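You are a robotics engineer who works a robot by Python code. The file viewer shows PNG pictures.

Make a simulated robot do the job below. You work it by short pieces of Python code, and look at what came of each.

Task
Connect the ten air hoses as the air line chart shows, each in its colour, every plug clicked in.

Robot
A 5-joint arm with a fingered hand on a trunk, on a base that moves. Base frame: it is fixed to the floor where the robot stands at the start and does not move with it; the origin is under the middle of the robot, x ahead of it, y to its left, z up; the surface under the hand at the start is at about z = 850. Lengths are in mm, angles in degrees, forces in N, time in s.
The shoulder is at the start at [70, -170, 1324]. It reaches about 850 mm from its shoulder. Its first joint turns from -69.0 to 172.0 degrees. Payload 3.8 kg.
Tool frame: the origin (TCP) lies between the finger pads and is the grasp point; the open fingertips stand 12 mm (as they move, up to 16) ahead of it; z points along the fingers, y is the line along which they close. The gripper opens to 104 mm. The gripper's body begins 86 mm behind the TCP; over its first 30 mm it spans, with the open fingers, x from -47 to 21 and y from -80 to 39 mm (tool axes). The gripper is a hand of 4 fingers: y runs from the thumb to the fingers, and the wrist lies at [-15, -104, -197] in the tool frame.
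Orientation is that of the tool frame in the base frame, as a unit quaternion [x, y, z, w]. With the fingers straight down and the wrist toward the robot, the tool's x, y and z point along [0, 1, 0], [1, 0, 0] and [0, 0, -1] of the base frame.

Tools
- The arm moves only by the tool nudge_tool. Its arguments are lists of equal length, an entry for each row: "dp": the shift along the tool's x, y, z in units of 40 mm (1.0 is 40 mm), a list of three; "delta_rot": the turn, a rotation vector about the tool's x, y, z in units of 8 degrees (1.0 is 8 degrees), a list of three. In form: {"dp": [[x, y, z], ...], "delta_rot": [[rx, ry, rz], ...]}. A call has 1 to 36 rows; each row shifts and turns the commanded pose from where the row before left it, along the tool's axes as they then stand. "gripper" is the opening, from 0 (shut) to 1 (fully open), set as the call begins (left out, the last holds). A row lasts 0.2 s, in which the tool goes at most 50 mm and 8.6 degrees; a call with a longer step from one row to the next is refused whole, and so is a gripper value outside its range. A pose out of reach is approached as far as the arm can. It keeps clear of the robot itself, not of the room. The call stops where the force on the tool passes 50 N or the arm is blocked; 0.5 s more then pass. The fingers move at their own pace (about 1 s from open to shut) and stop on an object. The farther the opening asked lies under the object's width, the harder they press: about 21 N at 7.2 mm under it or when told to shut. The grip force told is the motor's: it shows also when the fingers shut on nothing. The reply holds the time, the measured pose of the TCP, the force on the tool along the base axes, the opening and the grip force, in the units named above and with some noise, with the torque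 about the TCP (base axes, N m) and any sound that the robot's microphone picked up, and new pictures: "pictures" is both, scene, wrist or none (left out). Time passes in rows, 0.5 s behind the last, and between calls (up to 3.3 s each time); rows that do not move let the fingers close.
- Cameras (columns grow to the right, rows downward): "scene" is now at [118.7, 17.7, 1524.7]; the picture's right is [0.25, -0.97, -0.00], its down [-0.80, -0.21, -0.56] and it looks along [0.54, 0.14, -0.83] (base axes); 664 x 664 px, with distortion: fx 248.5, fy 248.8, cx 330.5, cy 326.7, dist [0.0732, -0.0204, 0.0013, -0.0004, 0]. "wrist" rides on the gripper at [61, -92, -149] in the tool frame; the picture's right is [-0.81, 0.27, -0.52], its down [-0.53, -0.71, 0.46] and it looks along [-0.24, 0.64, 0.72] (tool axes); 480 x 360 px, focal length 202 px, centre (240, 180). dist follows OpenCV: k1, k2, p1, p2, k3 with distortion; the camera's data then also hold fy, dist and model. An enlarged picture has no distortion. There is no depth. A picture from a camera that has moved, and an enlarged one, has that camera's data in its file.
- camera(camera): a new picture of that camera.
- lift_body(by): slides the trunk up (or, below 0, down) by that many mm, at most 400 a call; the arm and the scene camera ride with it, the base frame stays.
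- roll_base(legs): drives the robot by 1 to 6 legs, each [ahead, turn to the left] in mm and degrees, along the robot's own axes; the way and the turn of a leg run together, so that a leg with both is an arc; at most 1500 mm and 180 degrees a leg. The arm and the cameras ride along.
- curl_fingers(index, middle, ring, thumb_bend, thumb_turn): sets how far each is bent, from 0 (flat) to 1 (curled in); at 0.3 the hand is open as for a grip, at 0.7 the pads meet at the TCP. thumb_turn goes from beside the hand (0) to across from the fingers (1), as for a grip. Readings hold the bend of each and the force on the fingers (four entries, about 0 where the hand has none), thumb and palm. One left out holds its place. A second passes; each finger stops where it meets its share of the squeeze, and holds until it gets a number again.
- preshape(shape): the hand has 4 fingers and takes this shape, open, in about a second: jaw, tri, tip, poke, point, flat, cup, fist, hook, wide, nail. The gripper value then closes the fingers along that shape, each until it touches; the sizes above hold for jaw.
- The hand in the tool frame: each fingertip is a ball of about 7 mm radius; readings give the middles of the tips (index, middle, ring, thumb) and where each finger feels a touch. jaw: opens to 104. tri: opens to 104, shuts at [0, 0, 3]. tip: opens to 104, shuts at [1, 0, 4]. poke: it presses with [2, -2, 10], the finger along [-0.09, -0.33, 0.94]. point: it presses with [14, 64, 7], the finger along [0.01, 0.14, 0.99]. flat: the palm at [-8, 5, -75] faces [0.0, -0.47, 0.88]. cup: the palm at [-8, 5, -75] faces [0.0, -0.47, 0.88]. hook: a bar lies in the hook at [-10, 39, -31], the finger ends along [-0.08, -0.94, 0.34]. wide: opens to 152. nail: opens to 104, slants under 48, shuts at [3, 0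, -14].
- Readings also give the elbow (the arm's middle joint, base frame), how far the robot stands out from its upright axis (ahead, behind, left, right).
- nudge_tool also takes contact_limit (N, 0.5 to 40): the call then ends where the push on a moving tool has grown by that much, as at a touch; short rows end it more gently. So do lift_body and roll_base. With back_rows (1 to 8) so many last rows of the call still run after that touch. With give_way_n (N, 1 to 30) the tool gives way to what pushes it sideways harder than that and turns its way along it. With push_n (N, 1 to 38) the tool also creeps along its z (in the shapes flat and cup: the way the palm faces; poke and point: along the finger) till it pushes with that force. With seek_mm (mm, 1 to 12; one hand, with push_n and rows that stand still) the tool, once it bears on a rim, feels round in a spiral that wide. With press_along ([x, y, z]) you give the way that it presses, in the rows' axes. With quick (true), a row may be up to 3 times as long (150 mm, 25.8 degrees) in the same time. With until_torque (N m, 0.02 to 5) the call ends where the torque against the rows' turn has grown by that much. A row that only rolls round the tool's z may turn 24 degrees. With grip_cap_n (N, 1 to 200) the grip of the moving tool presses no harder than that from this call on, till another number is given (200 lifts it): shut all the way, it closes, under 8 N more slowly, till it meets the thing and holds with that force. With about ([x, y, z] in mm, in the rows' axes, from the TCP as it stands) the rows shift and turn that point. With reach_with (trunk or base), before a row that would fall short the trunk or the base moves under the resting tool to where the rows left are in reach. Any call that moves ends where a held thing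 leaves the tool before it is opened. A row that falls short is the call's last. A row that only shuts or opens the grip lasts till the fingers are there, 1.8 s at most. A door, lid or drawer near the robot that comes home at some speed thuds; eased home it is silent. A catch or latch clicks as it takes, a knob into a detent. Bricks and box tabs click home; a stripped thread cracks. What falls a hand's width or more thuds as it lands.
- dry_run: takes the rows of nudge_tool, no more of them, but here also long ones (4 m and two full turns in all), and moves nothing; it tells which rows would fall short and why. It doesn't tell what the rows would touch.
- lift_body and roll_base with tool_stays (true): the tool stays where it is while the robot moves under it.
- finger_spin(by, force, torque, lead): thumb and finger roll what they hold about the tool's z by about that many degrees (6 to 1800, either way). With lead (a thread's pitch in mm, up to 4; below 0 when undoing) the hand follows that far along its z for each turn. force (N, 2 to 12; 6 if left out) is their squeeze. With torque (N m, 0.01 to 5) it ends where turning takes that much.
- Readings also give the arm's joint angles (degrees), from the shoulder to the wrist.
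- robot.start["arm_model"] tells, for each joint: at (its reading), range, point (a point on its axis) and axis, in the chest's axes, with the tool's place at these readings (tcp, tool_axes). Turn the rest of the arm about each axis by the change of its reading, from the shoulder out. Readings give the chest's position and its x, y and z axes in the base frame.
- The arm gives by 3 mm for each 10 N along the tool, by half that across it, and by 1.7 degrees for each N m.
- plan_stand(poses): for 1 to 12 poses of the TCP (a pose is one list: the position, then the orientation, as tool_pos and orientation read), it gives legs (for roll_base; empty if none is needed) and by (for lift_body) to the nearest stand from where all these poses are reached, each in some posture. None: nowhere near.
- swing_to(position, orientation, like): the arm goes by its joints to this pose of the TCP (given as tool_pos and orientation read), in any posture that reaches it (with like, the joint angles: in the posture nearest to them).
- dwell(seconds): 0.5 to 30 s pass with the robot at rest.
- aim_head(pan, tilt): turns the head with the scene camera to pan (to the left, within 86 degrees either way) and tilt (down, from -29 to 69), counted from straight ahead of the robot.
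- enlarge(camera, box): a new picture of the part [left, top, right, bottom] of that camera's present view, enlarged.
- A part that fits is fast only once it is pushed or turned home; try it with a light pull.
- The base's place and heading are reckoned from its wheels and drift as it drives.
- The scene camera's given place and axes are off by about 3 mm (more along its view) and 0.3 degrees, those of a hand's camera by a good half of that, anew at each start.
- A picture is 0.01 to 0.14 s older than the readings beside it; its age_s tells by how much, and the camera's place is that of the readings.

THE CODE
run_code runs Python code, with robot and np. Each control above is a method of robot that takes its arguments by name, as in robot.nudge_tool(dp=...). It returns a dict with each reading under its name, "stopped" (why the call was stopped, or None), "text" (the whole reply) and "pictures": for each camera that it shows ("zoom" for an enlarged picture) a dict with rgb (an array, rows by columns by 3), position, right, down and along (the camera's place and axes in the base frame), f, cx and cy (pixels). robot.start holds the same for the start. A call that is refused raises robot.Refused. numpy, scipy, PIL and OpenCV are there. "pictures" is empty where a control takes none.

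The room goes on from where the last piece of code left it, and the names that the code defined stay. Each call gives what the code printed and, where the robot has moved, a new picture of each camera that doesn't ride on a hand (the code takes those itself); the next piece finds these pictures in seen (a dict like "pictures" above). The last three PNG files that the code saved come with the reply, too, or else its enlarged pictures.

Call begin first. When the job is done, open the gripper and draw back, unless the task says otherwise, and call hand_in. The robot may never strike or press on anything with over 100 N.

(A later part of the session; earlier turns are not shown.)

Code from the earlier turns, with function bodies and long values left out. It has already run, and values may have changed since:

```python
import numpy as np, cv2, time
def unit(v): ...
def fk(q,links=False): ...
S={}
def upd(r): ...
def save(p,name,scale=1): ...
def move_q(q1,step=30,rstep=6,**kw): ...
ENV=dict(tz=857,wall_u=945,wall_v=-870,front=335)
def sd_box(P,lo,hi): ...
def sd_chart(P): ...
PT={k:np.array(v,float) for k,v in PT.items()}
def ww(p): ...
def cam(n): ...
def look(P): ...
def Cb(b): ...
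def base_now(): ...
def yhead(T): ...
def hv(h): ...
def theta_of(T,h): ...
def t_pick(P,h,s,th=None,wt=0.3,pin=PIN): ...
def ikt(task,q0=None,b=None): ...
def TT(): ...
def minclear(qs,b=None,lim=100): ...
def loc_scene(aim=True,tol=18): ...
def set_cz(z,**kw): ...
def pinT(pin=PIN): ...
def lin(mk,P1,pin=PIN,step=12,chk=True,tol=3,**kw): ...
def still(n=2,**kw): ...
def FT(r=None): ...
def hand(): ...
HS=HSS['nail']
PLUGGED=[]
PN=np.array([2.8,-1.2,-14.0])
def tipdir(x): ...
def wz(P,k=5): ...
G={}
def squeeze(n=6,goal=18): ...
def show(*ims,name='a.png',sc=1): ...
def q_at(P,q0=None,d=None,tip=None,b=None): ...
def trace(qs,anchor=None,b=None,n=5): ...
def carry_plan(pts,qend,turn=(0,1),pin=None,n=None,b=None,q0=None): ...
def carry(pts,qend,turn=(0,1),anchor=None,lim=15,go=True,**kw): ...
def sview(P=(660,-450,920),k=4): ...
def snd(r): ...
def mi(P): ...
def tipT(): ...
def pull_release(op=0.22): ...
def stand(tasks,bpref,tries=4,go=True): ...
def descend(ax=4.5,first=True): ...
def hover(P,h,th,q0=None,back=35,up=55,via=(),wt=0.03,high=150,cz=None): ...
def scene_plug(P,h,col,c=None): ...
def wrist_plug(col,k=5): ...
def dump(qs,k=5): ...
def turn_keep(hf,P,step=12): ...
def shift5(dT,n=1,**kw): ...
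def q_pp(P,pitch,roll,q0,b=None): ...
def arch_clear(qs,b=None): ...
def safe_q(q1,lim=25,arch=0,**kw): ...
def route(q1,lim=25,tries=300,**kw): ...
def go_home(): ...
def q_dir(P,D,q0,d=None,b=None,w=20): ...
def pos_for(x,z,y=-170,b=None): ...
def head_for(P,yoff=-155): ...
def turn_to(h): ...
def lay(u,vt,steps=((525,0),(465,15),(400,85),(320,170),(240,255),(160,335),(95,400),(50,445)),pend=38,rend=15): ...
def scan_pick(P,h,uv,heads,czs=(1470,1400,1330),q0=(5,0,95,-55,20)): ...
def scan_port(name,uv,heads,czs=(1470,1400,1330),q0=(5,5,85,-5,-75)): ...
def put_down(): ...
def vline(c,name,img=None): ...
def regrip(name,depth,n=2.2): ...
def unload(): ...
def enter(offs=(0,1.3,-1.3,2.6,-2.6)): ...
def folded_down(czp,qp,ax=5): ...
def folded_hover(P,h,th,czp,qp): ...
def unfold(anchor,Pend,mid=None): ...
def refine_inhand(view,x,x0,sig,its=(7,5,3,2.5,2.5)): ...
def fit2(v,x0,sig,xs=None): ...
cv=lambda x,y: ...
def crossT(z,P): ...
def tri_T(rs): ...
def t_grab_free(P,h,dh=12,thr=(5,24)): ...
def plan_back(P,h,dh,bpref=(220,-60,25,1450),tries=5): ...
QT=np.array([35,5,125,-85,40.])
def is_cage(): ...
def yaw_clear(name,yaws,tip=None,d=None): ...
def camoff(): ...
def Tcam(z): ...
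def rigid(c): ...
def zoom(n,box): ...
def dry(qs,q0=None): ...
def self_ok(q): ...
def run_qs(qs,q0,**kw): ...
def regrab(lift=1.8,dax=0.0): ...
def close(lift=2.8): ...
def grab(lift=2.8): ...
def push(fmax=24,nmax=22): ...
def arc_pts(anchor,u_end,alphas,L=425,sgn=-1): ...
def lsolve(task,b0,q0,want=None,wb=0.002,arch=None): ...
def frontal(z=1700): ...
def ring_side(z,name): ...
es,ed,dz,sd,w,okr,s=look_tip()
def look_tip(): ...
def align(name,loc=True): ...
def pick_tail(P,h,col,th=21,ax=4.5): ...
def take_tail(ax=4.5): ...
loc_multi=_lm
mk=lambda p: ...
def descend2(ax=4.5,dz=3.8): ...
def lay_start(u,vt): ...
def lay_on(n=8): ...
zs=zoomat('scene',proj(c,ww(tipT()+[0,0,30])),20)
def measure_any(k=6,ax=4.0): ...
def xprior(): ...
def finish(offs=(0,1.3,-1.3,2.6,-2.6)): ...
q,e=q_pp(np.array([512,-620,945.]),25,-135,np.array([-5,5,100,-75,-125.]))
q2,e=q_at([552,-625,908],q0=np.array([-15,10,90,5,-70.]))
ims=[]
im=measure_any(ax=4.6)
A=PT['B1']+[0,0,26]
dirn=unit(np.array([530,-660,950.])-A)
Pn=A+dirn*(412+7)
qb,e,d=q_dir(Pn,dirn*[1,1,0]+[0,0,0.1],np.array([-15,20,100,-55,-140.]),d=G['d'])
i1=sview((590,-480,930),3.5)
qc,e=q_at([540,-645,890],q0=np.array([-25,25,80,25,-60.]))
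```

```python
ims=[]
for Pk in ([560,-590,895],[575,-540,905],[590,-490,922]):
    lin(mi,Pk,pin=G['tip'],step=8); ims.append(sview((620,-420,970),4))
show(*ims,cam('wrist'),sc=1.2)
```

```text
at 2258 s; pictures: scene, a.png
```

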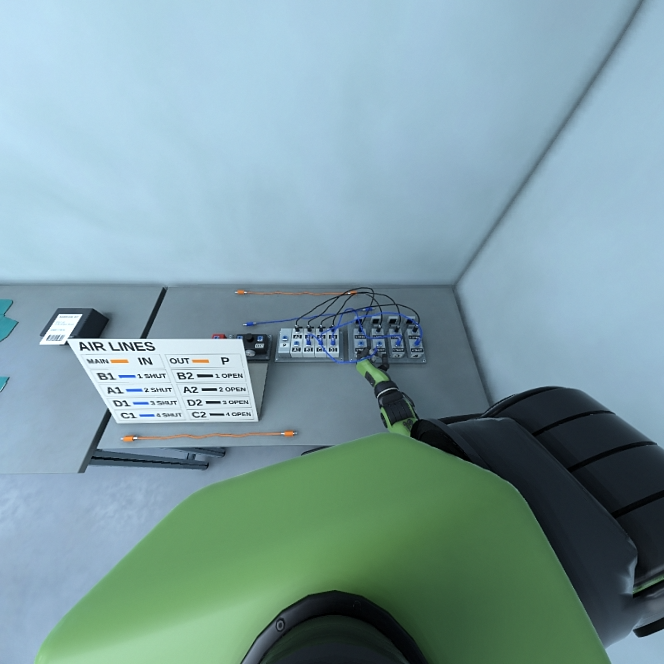

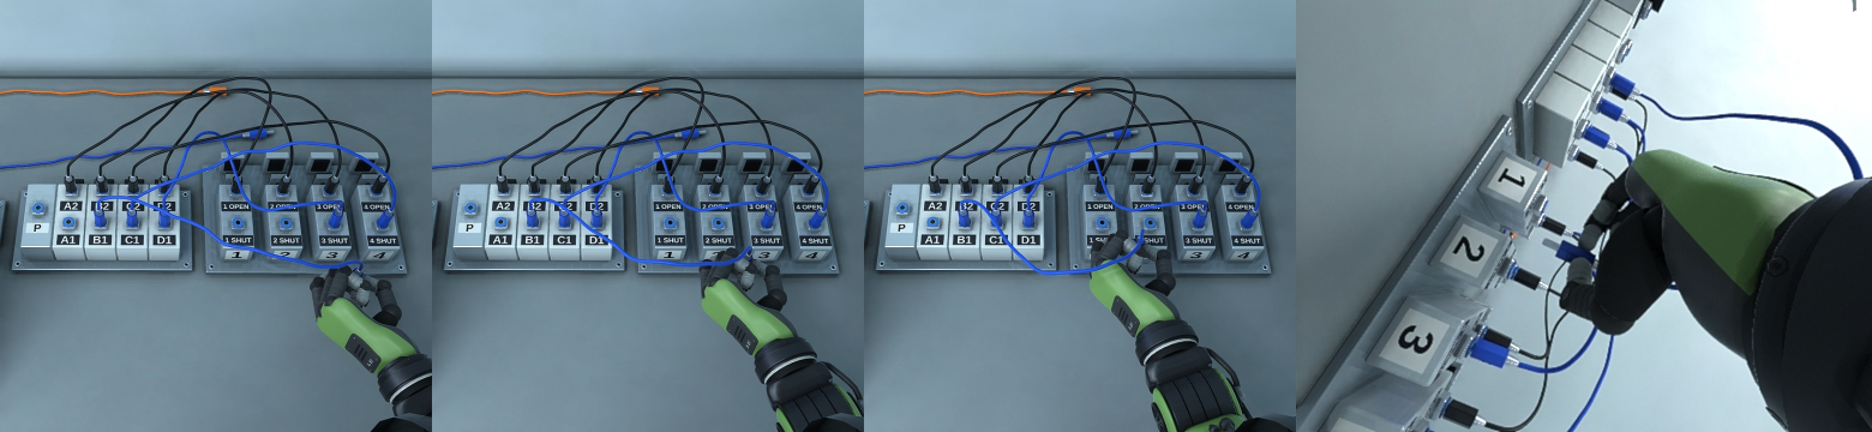

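```python
src='''
def align(name,loc=True,hs=((-15,70),(0,45)),offs=None):
    G['port']=name; G['xf']=None; xs=[]
    for du,dz in hs:
        lin(mi,PT[name]+[du,0,dz],pin=G['tip'],step=12); still(2); im=measure_any(ax=G['x'][0]); xs.append(G['x'])
    if G['x'][3]<5 or G['x'][3]>19: show(im); raise RuntimeError('plug has pivoted')
    G['xf']=G['x']=np.mean(xs,0) if np.abs(xs[0]-xs[-1])[[0,3,4]].max()<1.5 else xs[-1]; G['tip'],G['d']=tipdir(G['x'])
    if loc: loc_multi(name) if offs is None else loc_multi(name,offs=offs)
    qf=q_at(PT[name]-[0,0,14])[0]; print('final clear',minclear([qf],lim=40),'yh %.0f'%yhead(Cb(base_now())@fk(qf)))
    lin(mi,PT[name]+[0,0,7],pin=G['tip'],step=8); still(2)
    es,ed,dz,sd,w,okr,s=look_tip(); print('side %.1f depth %.1f z %.1f ring %s sc %.2f'%(es,ed,dz,okr,s),G['x'],TT()[:3,:3]@G['d'])
    return G['img']
'''
open('lib52.py','w').write(src); exec(src)
still(4,gripper=0.0,grip_cap_n=12)
lin(mi,[610,-462,935],pin=G['tip'],step=8)
im=align('1S',hs=((-25,45),(-10,30)),offs=((-25,0,55),(-30,0,40),(-15,0,45))); print(S['q']); show(im,sview((620,-420,970),4),sc=1.5)
```

```text
inhand [ 4.61 -0.16  3.64 11.39  0.1  -0.42] score 0.52 [0.52, 0.52, 0.52] cage True
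inhand [ 4.64 -0.13  3.51 11.57 -0.24  0.01] score 0.53 [0.53, 0.53, 0.53] cage True
t 2264.8 p [752.2, -156.3, 992.7] q [-21.9  -0.7  96.4   6.6 -83.6] F [-0.2, 0.2, -0.1] w 7.2 ff 5.1 base [274.9, -279.9, 38.3] cz 1477.7 stop None
   >> touch: [[-0.1, 4.2, -8.3], -, -, [2.0, -9.0, -9.9]] | out of reach, approached as far as the arm can: row 1 (row 1: the arm would meet the robot's body; short by 4.0 mm and 0.0 degrees) | joints allow a turn about the tool's z of: [0.0, 0.0]
Traceback (most recent call last):
  File "code263", line 17, in <module>
    im=align('1S',hs=((-25,45),(-10,30)),offs=((-25,0,55),(-30,0,40),(-15,0,45))); print(S['q']); show(im,sview((620,-420,970),4),sc=1.5)
RuntimeError: move fell short by 11
at 2265 s; pictures: scene, 2777_zoom.png, 2779_zoom.png, 2780_zoom.png
```

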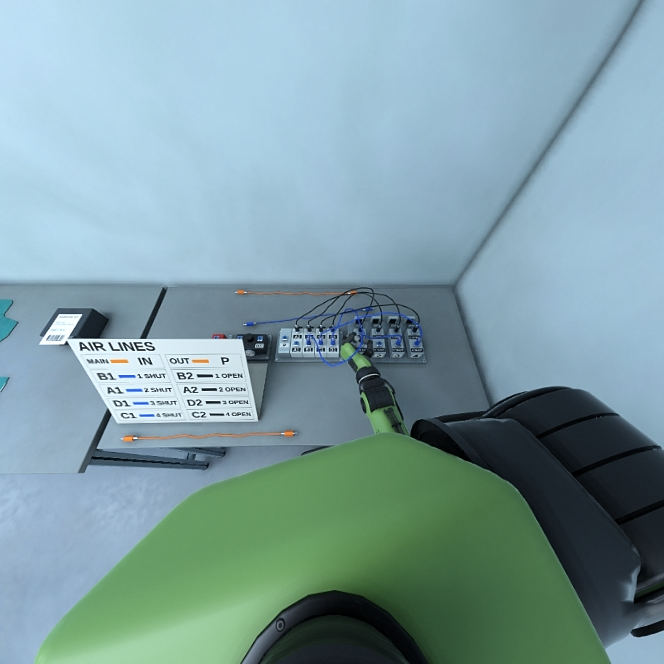

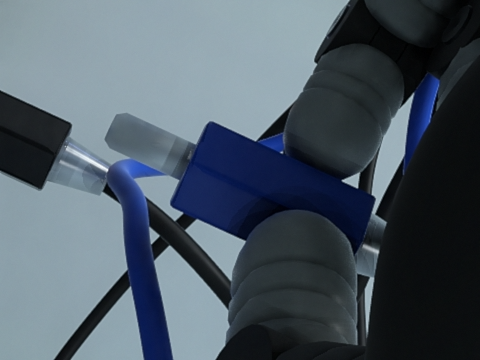

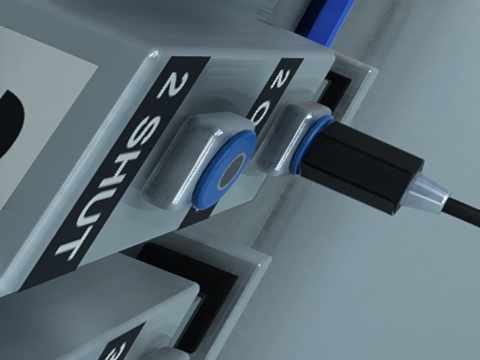

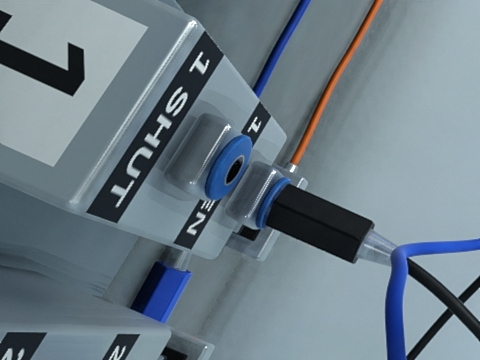

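```python
lin(mi,[610,-485,945],pin=G['tip'],step=8); turn_to(19); c=loc_scene()
im=align('1S',hs=((-20,40),(-10,30)),offs=((-15,0,55),(-20,0,40),(-8,0,45))); print(S['q']); show(im,sview((620,-420,970),4),sc=1.5)
```

```text
frame: n 4 shift [-0.04 -0.13 -0.03 -0.  ] rms 0.06
inhand [ 4.74 -0.17  3.57 12.11  0.14 -1.45] score 0.49 [0.49, 0.49, 0.49] cage True
inhand [ 4.64 -0.12  3.52 11.66 -0.11  0.1 ] score 0.54 [0.54, 0.54, 0.54] cage True
frame: n 1 shift [-0.39  1.02 -0.03 -0.01] rms 0.12
final clear {'hand-table': 31, 'hand-blocks': 9, 'self': 26} yh 72
side 2.0 depth -1.2 z 8.0 ring True sc 0.49 [ 4.71 -0.15  3.55 12.01 -0.01 -0.78] [ 0.01 -0.01 -1.  ]
[-17.8   6.4  83.6  15.  -77. ]
at 2276 s; pictures: scene, a.png
```

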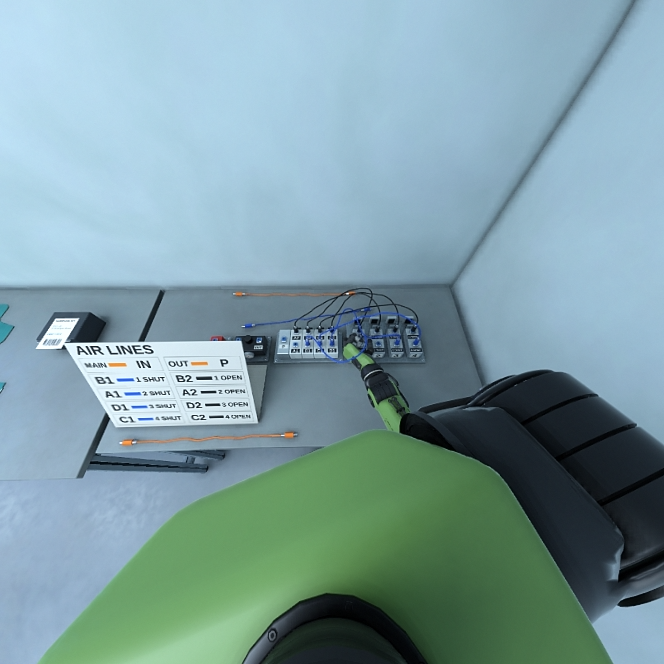

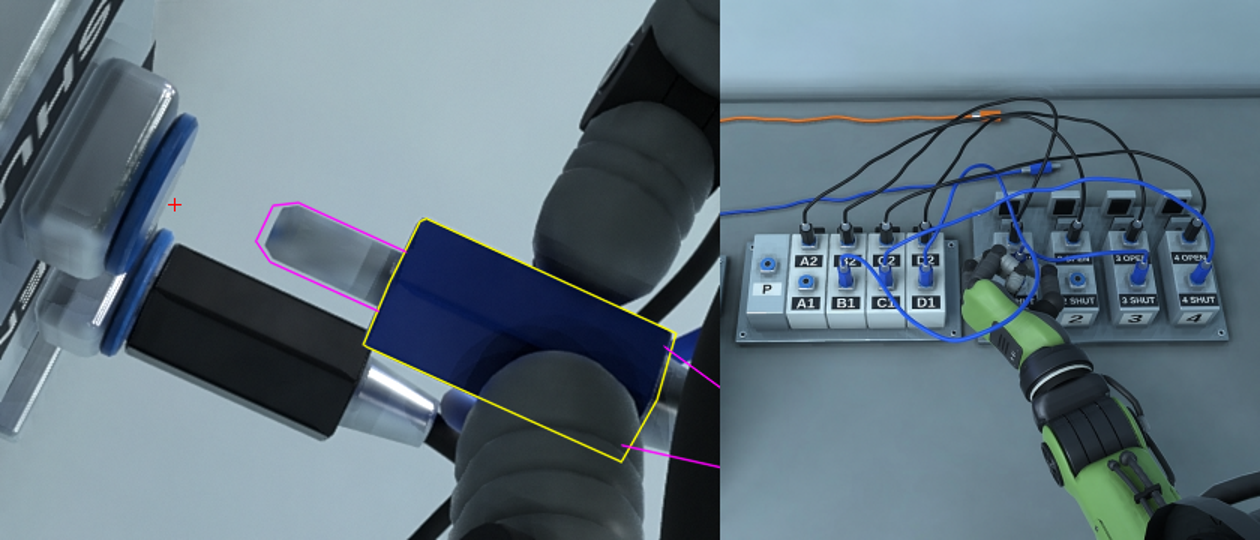

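```python
i2,i3=finish(); show(G['img'],i2,i3,sview((620,-420,970),4))
```

```text
side 2.0 depth -1.2 z 8.0 ring True sc 0.49 n 3.5 th 12 tilt 0.6
  side 0.3 depth 0.5 z 2.6 ring True sc 0.50 n 3.6 th 12 tilt 0.5
probe 0 depth -3.1 [-0.35  0.28  6.22]
  side -0.5 depth 0.2 z 1.5 ring True sc 0.46 n 3.6 th 12 tilt 1.0
  side 0.4 depth -1.6 z 3.6 ring True sc 0.38 n 3.6 th 12 tilt 0.6
probe 1.3 depth -3.1 [ 0.37 -0.32  4.54]
   refit [ 3.83 -0.38  4.6  12.37  1.89 -1.35]
  side 0.4 depth -2.5 z 2.4 ring True sc 0.47 n 4.6 th 12 tilt 2.0
  side -0.2 depth 0.9 z 2.3 ring True sc 0.54 n 4.6 th 13 tilt 1.9
probe -1.3 depth -6.1 [0.36 0.74 2.43]
['heard: snap']
-7.7:3(1,1) -9.3:5(0,1) -10.4:7(1,-0) -11.7:10(1,-0) -11.4:11(-0,0) -15.2:9(0,0) grip 3.8 21.1 [[3.4, 3.7, -8.2], None, None, [1.4, -9.0, -7.3]]
pull [ 0.68 -0.4  -5.07] rose 1.4 []
away [-0.34  0.47 -0.4 ]
at 2312 s; pictures: scene, a.png
```

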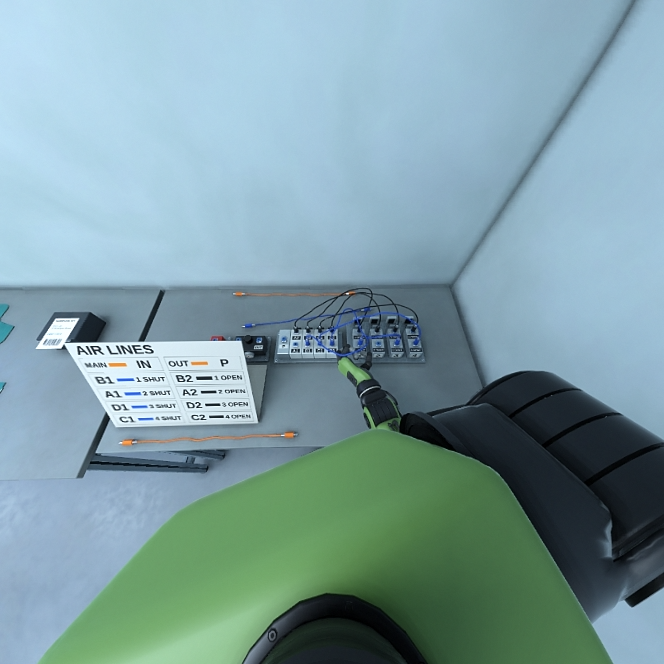

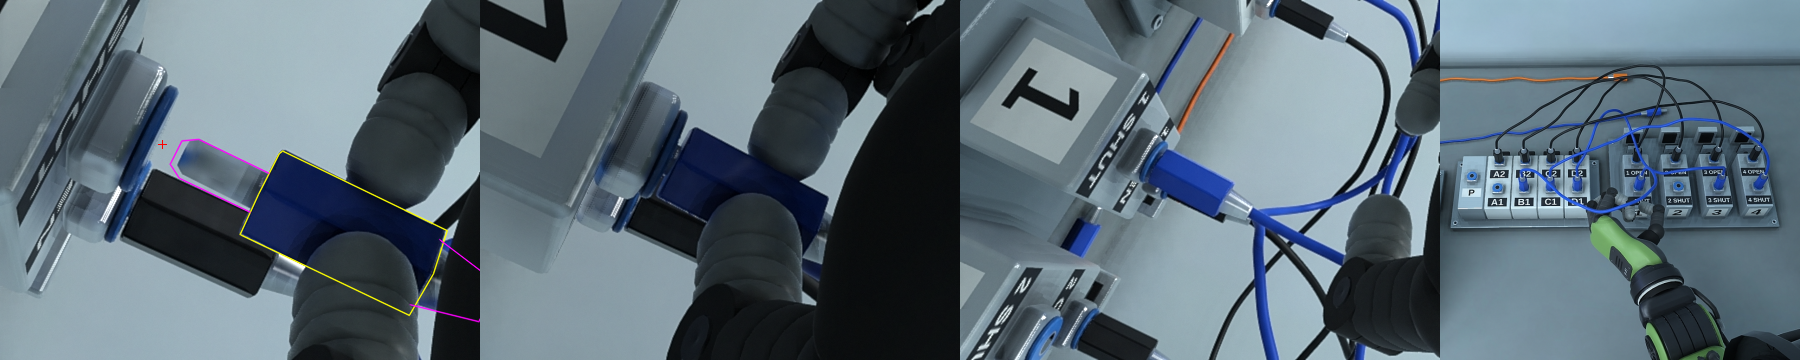

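```python
lin(mi,[540,-480,945],pin=G['tip']); lin(mi,[480,-490,950],pin=G['tip']); turn_to(27); print(tipT(),S['q'])
lin(mi,[490,-405,1010],pin=G['tip']); print(S['q']); c=look(ww([620,-400,950])); zs=sview((620,-400,990),4); w=cam('wrist'); show(zs,w,sc=1.8)
```

```text
[ 494.82 -439.87  949.58] [-44.8   7.  102.6  21.2 -78.9]
t 2318.1 p [620.4, -180.1, 1023.9] q [-47.6  -0.7 114.2  12.  -84.4] F [-0.1, -0.8, 0.1] w 23.4 ff 0.1 base [272.8, -281.0, 50.4] cz 1477.4 stop None
   >> out of reach, approached as far as the arm can: row 5 (row 5: the arm would meet the robot's body; short by 6.0 mm and 1.0 degrees) | joints allow a turn about the tool's z of: [0.0, 0.0]
Traceback (most recent call last):
  File "code266", line 2, in <module>
    lin(mi,[490,-405,1010],pin=G['tip']); print(S['q']); c=look(ww([620,-400,950])); zs=sview((620,-400,990),4); w=cam('wrist'); show(zs,w,sc=1.8)
    ~~~^^^^^^^^^^^^^^^^^^^^^^^^^^^^^^^^^
RuntimeError: move fell short by 19
at 2318 s; pictures: scene
```

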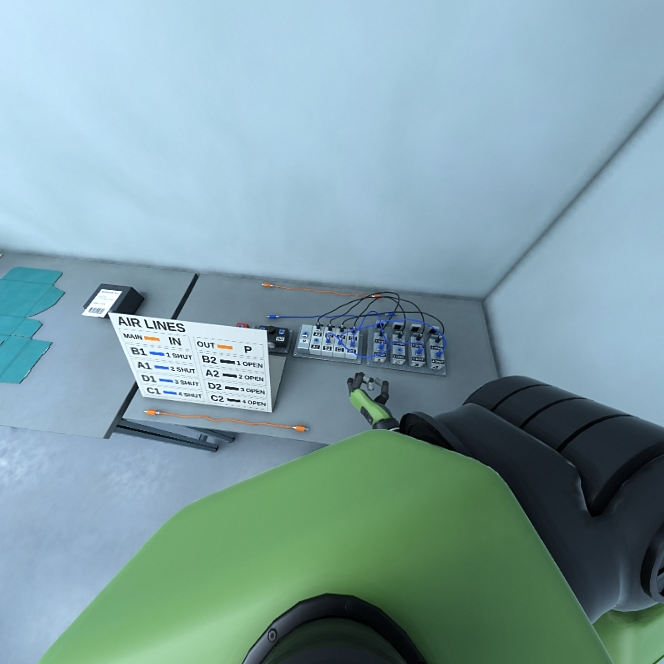

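```python
c=look(ww([620,-400,950])); zs=sview((620,-400,990),5); w=rigid(cam('wrist')); save(zs,'a.png',1.3); save(w,'b.png',2); print(tipT())
```

```text
[ 487.65 -415.05  994.  ]
at 2319 s; pictures: scene, a.png, b.png
```

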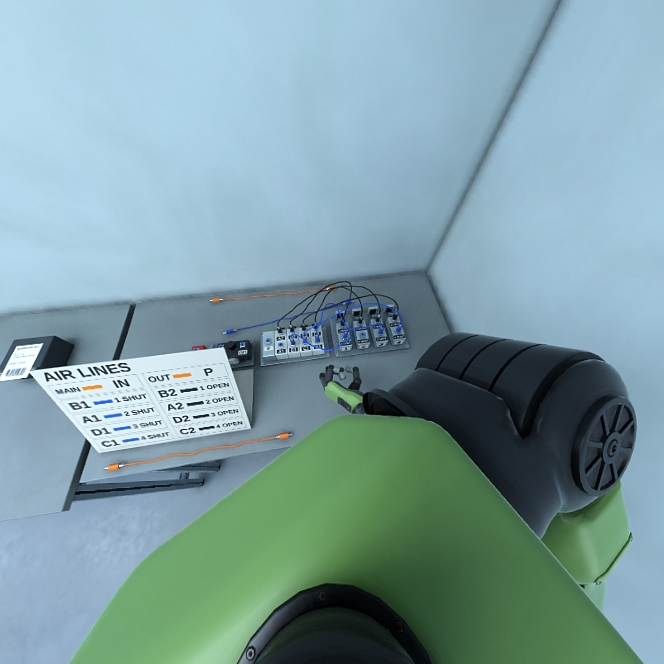

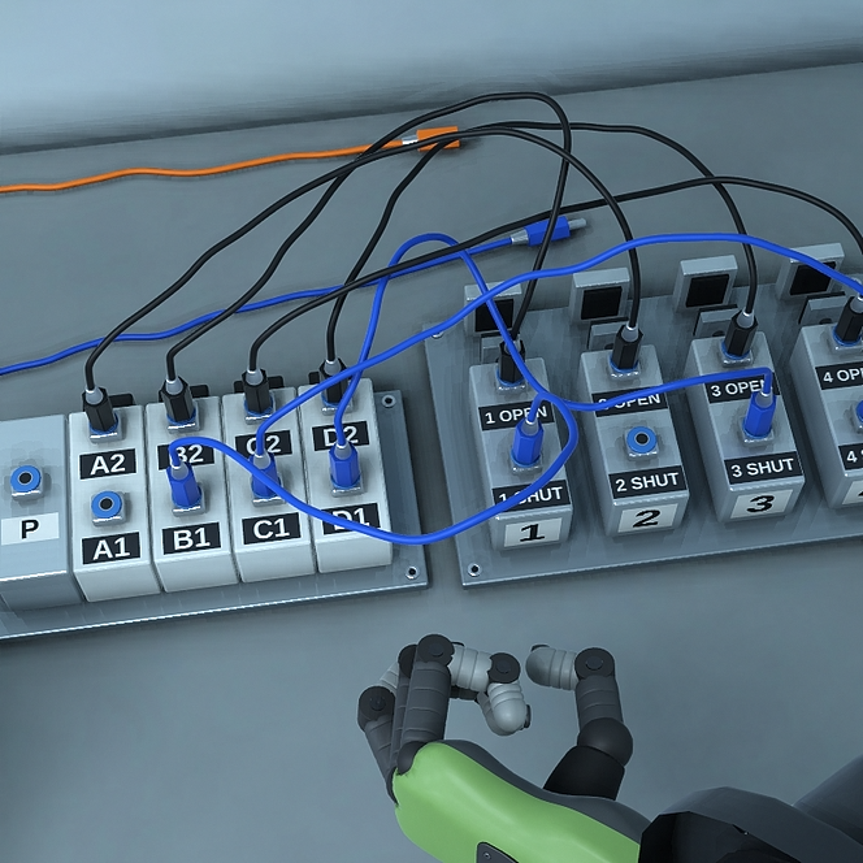

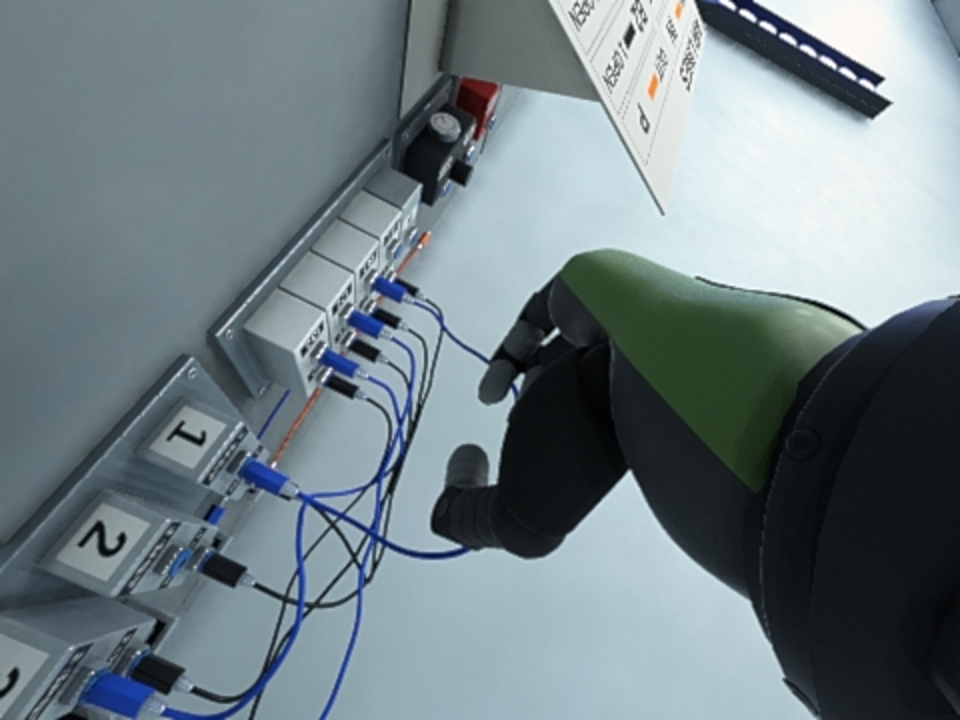

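```python
src='''
def sd_all(P):
    blk=np.minimum.reduce([sd_box(P,[614,-378,850],[706,-166,903]),sd_box(P,[614,-660,850],[704,-434,903]),sd_box(P,[700,-662,850],[760,-430,900]),sd_box(P,[622,-118,850],[690,-15,903]),sd_box(P,[622,25,850],[690,72,903]),
       sd_box(P,[597,-395,850],[724,-148,858]),sd_box(P,[598,-130,850],[705,88,858]),sd_box(P,[590,-684,850],[752,-412,858])])
    Q=np.array(list(PT.values())+[[660,-66.7,921]]); top=np.array([947. if k in PLUGGED else 911. for k in PT]+[921.])
    dxy=np.linalg.norm(P[:,None,:2]-Q[None,:,:2],axis=2)-np.array([7.5 if k in PLUGGED else 9 for k in PT]+[12.5]); dz=P[:,2:3]-top
    pl=(np.hypot(np.maximum(dxy,0),np.maximum(dz,0))+np.minimum(np.maximum(dxy,dz),0)).min(1)
    return dict(table=sd_box(P,[ENV['front'],-900,770],[1000,2500,ENV['tz']]),blocks=np.minimum(blk,pl),chart=sd_chart(P),wall=np.minimum(ENV['wall_u']-P[:,0],P[:,1]-ENV['wall_v']))
ARCH=[([684,-650,900],[860,-222,1000]),([684,-650,900],[860,-262,1060]),([684,-650,900],[860,-310,1135]),([622,-650,900],[700,-265,1000]),([630,-645,900],[720,-340,1070]),([530,-480,990],[640,-320,1085])]
'''
open('lib53.py','w').write(src); exec(src)
q=S['q'].copy(); move_q(np.array([-45,4,135,-15,-84.])); print(pinT(PN)); route(np.array([10,5,135,-70,-30.])); route(QT)
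for b0,q0 in (((194,-299,45,1302),(10,8,95,-62,48)),((150,-191,31,1392),(15,13,70,-43,33)),((174,-8,62,1478),(0,28,70,-40,57))):
    lsolve(t_grab_free((748,-38),97,8,thr=(5,20)),b0,q0,want={'hand-blocks':8},arch=15)
```

```text
[ 528.48 -399.02 1114.59]
theta 16 arch 15 cost 5.1 b [ 180. -285.   39. 1304.] q [ 16.   2.  88. -65.  29.] yh 15 err 0.2 {'hand-table': 0, 'hand-blocks': 0, 'arm-chart': 52} {}
theta 16 arch 17 cost 5.1 b [ 212. -256.   39. 1370.] q [  8.   3.  86. -54.  30.] yh 15 err 0.2 {'hand-table': 0, 'hand-blocks': 0, 'arm-chart': 45} {'col': 43}
theta 20 arch 37 cost 5.7 b [ 154. -323.   88. 1480.] q [-15.  40.  55. -18. 100.] yh 13 err 0.2 {'hand-table': 0, 'hand-blocks': 0, 'arm-chart': 49} {'col': 40}
at 2326 s; pictures: scene
```

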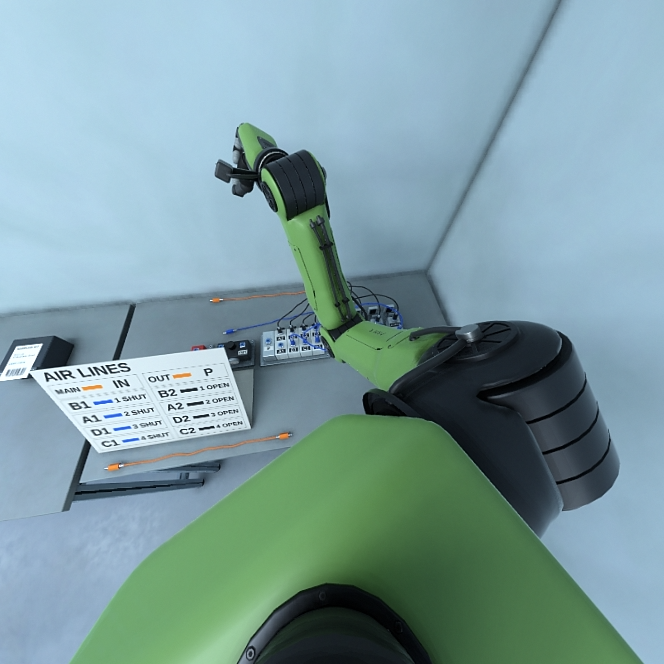

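```python
bt=np.array([205,-262,40.]); G.update(P=np.array([748,-38,856.5]),h=97,th=14)
for cz in (1478,1420,1380):
  for dz,bk in ((4,5),(28,5),(60,15),(130,5)):
    bb=np.r_[bt,cz]; q,e=ikt(t_pick(G['P']-hv(97)*bk+[3,0,dz],97,1,14,wt=0.03,pin=PN),np.array([8,3,86,-54,30.]),bb); T=Cb(bb)@fk(q)
    print(cz,dz,q.round(0),'e %.1f th %.0f'%(e,theta_of(T,97)),minclear([q],bb,lim=70),round(arch_clear([q],bb)))
    if dz==4:
        H=HS[:,:3]@T[:3,:3].T+T[:3,3]; s=sd_all(H)['blocks']-HS[:,3]; i=np.argsort(s)[:3]; print('   ',[(HS[j,:3].astype(int).tolist(),H[j].round(0).tolist(),round(s[j],1)) for j in i])
```

```text
1478 4 [ 12.   4.  56. -25.  42.] e 0.3 th 24 {'hand-table': 2, 'arm-blocks': 60, 'hand-blocks': 3, 'arm-chart': 40, 'self': 36} 24
    [([1, -38, -19], [716.0, -51.0, 864.0], np.float64(2.8)), ([3, -41, -52], [714.0, -63.0, 895.0], np.float64(11.5)), ([2, -40, -35], [714.0, -57.0, 879.0], np.float64(13.3))]
1478 28 [ 10.   4.  64. -31.  42.] e 0.3 th 24 {'hand-table': 26, 'hand-blocks': 14, 'arm-chart': 36, 'self': 38} 21
1478 60 [  8.   5.  75. -40.  42.] e 0.3 th 22 {'hand-table': 58, 'hand-blocks': 22, 'arm-chart': 36, 'self': 44} 18
1478 130 [  7.   5.  90. -54.  42.] e 0.3 th 23 {'arm-chart': 37, 'self': 43} 33
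1420 4 [  8.   4.  74. -39.  42.] e 0.3 th 23 {'hand-table': 2, 'arm-blocks': 62, 'hand-blocks': 3, 'arm-chart': 48, 'self': 40} 9
    [([1, -38, -19], [716.0, -51.0, 864.0], np.float64(2.8)), ([3, -41, -52], [714.0, -63.0, 895.0], np.float64(11.4)), ([2, -40, -35], [714.0, -57.0, 879.0], np.float64(13.3))]
1420 28 [  7.   4.  80. -45.  42.] e 0.3 th 23 {'hand-table': 26, 'hand-blocks': 14, 'arm-chart': 42, 'self': 42} 7
1420 60 [  6.   6.  88. -53.  42.] e 0.2 th 22 {'hand-table': 58, 'hand-blocks': 22, 'arm-chart': 39, 'self': 47} 0
1420 130 [  8.   5. 100. -66.  42.] e 0.2 th 22 {'arm-chart': 31, 'self': 45} 9
1380 4 [  7.   5.  84. -48.  42.] e 0.3 th 23 {'hand-table': 2, 'arm-blocks': 62, 'hand-blocks': 3, 'arm-chart': 52, 'self': 42} 7
    [([1, -38, -19], [716.0, -51.0, 864.0], np.float64(2.8)), ([3, -41, -52], [714.0, -62.0, 896.0], np.float64(11.4)), ([2, -40, -35], [714.0, -57.0, 880.0], np.float64(13.4))]
1380 28 [  7.   5.  89. -53.  42.] e 0.3 th 23 {'hand-table': 26, 'hand-blocks': 14, 'arm-chart': 45, 'self': 43} 6
1380 60 [  7.   6.  96. -61.  42.] e 0.2 th 21 {'hand-table': 58, 'hand-blocks': 22, 'arm-chart': 42, 'self': 49} -1
1380 130 [ 10.   6. 106. -74.  41.] e 0.2 th 21 {'arm-chart': 28, 'self': 45} 3
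at 2326 s; pictures: none, as the robot has not moved
```

```python
import time
import ast,glob,re,os
def _srcs():
    d={}
    fs=sorted(glob.glob('/workdir/runs/start0/lib*.py'),key=lambda s:int(re.findall(r'lib(\d+)',s)[0]) if re.findall(r'lib(\d+)',s) else 0)
    for f in fs:
        t=open(f).read()
        try: tr=ast.parse(t)
        except Exception as e: print(f,e); continue
        L=t.split('\n')
        for nd in tr.body:
            if isinstance(nd,ast.FunctionDef): d[nd.name]=(os.path.basename(f),'\n'.join(L[nd.lineno-1:nd.end_lineno]))
    return d
SRC=_srcs()
def src(s):
    for n in s.split():
        print('#',SRC[n][0] if n in SRC else 'NONE '+n); 
        if n in SRC: print(SRC[n][1])
src('t_grab msolve mreport lsolve report clear minclear arch_clear go_base plan_base route safe_q move_q lin run_qs')
```

```text
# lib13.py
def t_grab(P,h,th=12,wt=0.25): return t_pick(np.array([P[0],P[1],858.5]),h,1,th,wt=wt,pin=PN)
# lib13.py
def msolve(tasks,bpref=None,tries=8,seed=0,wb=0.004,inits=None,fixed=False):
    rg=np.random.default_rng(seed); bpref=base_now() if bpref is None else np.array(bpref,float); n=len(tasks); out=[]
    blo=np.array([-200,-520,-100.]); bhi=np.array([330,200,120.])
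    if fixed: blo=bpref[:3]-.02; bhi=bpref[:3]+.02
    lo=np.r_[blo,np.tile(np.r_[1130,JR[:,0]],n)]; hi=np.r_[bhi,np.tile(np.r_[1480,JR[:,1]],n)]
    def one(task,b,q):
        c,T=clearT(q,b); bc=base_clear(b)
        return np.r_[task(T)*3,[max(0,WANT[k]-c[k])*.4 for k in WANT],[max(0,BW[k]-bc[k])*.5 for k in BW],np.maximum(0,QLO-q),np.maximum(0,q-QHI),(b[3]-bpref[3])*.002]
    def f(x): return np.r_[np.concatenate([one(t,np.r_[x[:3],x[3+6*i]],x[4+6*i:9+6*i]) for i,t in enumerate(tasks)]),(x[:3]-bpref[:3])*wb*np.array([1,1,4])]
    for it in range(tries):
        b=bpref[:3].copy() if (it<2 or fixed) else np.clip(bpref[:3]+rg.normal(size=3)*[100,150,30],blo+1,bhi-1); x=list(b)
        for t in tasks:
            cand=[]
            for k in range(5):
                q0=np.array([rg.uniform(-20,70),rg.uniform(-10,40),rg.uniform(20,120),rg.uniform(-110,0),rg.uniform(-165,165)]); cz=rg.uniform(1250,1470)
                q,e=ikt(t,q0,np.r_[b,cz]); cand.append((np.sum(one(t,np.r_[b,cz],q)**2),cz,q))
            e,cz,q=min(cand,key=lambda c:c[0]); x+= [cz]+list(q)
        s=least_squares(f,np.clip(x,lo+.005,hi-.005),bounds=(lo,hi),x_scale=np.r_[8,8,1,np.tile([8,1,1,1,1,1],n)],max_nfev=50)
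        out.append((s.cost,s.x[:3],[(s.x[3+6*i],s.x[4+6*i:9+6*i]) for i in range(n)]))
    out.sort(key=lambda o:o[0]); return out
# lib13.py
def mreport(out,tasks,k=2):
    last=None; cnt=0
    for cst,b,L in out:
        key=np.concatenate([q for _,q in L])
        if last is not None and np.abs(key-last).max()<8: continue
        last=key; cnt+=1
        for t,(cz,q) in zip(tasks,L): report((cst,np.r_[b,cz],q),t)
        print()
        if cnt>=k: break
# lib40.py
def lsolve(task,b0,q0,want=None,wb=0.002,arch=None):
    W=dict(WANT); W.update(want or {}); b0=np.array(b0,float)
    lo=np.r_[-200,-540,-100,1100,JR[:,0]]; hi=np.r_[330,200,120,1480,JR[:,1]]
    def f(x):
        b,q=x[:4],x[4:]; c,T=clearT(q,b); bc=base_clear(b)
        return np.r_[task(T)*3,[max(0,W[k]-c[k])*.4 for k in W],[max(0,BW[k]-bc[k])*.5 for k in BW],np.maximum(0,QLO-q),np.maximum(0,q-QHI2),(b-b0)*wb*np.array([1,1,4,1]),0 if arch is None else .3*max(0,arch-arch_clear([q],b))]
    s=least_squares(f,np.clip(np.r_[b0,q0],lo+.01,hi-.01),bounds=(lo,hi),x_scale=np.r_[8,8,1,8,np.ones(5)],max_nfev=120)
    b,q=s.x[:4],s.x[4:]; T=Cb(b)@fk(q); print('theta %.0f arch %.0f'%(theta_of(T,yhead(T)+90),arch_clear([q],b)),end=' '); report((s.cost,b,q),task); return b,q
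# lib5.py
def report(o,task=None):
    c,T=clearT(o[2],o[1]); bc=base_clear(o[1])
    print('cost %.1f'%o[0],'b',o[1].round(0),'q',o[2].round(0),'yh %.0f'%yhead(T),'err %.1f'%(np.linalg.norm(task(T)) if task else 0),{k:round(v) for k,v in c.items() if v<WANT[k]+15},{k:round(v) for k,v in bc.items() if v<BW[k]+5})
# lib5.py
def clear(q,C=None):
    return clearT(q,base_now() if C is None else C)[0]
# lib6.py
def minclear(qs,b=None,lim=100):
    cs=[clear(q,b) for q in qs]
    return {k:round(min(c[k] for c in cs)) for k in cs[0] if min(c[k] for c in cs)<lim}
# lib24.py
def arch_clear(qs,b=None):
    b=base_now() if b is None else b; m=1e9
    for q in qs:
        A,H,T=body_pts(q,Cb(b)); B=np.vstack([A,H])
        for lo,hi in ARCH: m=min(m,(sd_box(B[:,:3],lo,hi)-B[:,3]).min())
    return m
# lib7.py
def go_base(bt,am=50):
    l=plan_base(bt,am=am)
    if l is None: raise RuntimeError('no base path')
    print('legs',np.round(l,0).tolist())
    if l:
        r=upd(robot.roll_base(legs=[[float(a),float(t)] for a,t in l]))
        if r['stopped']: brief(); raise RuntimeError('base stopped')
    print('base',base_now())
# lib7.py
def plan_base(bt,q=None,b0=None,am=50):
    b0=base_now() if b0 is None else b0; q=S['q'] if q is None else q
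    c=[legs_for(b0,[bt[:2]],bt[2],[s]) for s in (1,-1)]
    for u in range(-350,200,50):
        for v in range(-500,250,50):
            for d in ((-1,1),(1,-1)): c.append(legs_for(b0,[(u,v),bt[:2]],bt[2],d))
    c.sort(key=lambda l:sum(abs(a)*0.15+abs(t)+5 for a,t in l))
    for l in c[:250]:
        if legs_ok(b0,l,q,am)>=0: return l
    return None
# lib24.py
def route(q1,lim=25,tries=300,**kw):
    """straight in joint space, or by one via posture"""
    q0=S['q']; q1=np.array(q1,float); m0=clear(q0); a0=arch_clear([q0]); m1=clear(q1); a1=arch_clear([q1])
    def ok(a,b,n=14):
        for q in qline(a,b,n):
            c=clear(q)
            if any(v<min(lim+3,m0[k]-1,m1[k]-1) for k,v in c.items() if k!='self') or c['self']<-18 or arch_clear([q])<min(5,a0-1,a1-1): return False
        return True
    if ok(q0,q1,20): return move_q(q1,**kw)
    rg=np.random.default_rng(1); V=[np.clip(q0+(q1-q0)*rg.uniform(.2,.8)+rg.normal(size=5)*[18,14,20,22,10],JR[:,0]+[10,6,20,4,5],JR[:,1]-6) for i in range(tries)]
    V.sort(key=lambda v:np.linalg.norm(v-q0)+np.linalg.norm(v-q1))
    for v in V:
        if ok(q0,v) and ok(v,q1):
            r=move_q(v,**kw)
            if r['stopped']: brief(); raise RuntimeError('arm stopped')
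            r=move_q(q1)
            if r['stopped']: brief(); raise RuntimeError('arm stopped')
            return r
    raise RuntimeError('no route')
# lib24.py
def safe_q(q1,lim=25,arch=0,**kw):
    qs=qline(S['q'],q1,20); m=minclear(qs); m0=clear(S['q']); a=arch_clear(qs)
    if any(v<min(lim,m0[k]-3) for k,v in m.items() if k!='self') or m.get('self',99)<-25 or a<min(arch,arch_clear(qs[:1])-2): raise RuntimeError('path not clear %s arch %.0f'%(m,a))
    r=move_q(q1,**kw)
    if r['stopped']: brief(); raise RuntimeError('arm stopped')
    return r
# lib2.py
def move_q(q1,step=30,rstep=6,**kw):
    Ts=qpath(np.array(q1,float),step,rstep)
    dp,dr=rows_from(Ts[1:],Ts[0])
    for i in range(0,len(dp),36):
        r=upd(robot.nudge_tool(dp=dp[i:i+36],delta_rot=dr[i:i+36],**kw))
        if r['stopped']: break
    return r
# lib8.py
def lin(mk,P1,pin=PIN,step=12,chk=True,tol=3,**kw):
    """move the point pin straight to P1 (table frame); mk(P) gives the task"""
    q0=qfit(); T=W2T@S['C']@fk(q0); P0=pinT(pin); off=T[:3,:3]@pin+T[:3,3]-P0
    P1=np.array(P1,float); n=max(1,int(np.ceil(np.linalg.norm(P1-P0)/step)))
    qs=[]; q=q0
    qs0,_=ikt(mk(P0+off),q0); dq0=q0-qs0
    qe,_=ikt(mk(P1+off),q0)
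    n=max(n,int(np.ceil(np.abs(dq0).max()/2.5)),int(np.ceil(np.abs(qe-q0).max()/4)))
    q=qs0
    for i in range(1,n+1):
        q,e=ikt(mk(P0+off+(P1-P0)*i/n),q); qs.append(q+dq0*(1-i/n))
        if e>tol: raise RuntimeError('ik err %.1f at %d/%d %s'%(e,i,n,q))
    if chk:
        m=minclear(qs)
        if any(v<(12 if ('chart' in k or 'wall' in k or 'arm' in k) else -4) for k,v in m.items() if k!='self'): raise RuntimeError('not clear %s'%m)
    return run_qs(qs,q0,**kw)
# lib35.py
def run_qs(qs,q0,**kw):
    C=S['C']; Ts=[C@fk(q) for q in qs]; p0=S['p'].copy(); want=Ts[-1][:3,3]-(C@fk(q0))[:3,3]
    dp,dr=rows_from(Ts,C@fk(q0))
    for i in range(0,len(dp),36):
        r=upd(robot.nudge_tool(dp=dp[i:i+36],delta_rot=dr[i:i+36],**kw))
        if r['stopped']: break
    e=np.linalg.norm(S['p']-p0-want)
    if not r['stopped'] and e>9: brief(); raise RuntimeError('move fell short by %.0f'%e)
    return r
at 2326 s; pictures: none, as the robot has not moved
```

```python
src('carry carry_plan lay_start lay_on frontal put_down scene_plug wrist_plug hover descend descend2 grab regrab pick_tail take_tail is_cage q_dir q_at q_pp')
```

```text
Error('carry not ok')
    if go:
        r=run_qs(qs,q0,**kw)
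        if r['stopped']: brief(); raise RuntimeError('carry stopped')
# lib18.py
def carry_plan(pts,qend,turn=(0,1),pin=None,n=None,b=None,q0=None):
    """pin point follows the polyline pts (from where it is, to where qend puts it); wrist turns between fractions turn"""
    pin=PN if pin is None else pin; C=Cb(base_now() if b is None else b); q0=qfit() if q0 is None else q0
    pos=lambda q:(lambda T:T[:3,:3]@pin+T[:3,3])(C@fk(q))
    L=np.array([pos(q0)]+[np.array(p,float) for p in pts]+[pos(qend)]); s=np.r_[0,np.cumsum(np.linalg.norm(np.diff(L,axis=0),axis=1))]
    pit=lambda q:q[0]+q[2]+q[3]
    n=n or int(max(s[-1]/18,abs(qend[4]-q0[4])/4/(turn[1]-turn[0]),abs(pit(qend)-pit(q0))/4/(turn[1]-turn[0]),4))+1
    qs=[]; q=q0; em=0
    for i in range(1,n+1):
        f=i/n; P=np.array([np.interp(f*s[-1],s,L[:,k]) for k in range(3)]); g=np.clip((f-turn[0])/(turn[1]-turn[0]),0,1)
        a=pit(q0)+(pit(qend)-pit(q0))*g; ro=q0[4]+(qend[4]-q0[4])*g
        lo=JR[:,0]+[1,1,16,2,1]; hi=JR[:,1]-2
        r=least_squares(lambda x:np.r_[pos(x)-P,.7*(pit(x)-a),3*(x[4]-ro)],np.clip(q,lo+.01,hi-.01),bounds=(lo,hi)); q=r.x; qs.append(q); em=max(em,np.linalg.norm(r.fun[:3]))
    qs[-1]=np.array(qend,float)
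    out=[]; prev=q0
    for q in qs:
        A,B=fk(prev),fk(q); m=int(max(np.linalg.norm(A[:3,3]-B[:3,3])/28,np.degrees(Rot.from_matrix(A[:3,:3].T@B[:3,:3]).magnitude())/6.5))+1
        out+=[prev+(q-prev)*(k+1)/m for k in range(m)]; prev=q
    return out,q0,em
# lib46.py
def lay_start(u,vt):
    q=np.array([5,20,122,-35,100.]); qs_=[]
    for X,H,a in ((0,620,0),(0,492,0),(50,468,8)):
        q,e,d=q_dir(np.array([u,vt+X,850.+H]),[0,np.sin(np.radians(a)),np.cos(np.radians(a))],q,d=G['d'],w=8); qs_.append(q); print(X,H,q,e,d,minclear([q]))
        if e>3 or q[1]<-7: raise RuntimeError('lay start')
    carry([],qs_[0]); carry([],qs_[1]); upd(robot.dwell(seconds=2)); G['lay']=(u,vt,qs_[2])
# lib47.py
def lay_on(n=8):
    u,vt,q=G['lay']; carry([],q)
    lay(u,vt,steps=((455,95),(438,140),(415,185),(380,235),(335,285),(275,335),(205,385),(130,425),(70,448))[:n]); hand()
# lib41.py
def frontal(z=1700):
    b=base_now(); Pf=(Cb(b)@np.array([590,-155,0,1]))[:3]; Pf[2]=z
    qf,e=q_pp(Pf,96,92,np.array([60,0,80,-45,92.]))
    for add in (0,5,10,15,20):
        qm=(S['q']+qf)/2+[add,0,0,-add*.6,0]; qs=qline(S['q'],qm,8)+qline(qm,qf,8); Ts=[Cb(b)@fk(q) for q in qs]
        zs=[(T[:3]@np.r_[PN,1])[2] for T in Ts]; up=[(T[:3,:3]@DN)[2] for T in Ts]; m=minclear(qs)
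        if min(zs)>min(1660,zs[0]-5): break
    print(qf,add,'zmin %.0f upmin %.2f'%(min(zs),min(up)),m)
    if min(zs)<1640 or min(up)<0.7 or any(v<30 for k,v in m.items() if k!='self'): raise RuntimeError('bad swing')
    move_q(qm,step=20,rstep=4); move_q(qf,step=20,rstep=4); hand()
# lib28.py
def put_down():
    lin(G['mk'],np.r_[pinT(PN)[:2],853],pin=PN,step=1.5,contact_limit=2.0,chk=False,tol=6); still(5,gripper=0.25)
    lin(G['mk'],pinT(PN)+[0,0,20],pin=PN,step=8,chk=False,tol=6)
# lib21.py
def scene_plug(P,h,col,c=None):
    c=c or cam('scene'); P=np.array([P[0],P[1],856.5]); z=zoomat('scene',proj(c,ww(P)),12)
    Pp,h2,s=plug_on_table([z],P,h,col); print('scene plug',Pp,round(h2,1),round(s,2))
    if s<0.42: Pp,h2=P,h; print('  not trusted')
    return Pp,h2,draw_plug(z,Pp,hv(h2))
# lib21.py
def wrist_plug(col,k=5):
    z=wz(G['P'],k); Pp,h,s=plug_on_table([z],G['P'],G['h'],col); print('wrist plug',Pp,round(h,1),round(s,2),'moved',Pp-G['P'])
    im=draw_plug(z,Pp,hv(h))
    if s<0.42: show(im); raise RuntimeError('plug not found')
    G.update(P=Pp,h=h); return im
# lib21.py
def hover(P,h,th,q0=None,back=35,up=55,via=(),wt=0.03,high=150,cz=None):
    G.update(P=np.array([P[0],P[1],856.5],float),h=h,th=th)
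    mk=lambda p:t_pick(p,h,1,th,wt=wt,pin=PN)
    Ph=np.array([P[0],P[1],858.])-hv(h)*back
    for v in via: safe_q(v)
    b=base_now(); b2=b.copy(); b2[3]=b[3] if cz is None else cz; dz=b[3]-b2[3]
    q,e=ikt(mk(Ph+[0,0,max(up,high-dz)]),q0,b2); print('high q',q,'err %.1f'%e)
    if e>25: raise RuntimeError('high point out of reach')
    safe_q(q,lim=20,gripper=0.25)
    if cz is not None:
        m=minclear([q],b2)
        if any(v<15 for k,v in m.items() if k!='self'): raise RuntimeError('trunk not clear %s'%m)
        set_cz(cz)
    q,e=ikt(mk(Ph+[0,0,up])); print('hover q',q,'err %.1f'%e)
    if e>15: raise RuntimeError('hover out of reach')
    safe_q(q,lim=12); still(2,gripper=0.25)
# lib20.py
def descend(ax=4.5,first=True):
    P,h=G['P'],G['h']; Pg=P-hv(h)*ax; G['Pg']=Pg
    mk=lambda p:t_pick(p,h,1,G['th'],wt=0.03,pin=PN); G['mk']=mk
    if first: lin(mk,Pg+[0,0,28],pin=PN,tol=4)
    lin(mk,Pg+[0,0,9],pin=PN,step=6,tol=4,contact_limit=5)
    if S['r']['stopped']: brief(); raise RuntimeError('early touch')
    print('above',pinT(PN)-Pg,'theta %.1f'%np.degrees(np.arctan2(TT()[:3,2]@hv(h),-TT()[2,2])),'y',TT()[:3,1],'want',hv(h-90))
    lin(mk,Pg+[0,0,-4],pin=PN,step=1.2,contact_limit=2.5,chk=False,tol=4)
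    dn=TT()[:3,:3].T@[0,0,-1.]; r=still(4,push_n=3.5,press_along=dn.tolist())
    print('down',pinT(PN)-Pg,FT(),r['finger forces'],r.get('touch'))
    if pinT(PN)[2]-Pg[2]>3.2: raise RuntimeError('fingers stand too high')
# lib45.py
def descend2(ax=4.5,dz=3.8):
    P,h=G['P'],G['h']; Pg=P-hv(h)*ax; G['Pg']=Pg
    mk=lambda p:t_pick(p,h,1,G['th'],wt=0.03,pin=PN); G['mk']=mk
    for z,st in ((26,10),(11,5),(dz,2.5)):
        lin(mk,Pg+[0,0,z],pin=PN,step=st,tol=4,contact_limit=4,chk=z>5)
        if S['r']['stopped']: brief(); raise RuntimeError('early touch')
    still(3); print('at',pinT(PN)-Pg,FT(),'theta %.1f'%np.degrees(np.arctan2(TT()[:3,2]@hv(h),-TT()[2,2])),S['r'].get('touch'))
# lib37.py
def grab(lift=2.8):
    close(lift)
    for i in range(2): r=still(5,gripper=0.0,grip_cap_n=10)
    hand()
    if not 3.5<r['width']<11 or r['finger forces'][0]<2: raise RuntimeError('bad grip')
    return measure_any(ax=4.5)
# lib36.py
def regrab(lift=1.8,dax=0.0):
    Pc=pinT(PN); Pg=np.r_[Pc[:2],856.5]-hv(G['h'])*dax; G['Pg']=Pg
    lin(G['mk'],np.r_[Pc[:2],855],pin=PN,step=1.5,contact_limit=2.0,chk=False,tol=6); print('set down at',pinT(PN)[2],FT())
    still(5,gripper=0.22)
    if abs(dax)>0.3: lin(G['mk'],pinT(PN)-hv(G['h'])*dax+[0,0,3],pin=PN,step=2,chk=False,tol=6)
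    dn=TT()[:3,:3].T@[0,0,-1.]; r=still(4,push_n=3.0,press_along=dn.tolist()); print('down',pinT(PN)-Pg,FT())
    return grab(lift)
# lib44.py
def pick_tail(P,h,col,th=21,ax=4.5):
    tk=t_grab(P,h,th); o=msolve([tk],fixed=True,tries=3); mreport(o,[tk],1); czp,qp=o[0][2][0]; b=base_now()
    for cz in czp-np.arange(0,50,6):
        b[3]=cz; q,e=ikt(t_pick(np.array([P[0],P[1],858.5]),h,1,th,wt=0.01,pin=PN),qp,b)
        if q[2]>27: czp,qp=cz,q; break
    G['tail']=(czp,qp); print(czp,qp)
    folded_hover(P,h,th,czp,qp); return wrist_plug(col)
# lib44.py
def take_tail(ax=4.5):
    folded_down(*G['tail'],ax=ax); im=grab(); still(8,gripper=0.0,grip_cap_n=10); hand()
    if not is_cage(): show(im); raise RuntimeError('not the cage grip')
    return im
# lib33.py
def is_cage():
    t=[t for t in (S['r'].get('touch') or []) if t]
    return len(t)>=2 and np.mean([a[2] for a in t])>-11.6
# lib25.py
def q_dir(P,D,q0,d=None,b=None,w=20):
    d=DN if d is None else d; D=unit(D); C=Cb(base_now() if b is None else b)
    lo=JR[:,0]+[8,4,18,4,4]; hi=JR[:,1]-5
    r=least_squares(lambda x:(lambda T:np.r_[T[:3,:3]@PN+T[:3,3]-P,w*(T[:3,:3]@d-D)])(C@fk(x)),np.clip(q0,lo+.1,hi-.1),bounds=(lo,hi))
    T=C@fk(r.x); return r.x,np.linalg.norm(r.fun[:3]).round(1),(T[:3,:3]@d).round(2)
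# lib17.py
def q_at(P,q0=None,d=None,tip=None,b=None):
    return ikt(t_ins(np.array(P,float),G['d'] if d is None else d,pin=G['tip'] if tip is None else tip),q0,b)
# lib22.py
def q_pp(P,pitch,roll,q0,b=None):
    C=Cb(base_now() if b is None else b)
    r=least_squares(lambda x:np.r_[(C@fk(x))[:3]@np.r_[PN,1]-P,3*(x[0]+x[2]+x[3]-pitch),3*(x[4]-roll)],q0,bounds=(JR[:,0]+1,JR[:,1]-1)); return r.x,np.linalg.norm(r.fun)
at 2326 s; pictures: none, as the robot has not moved
```

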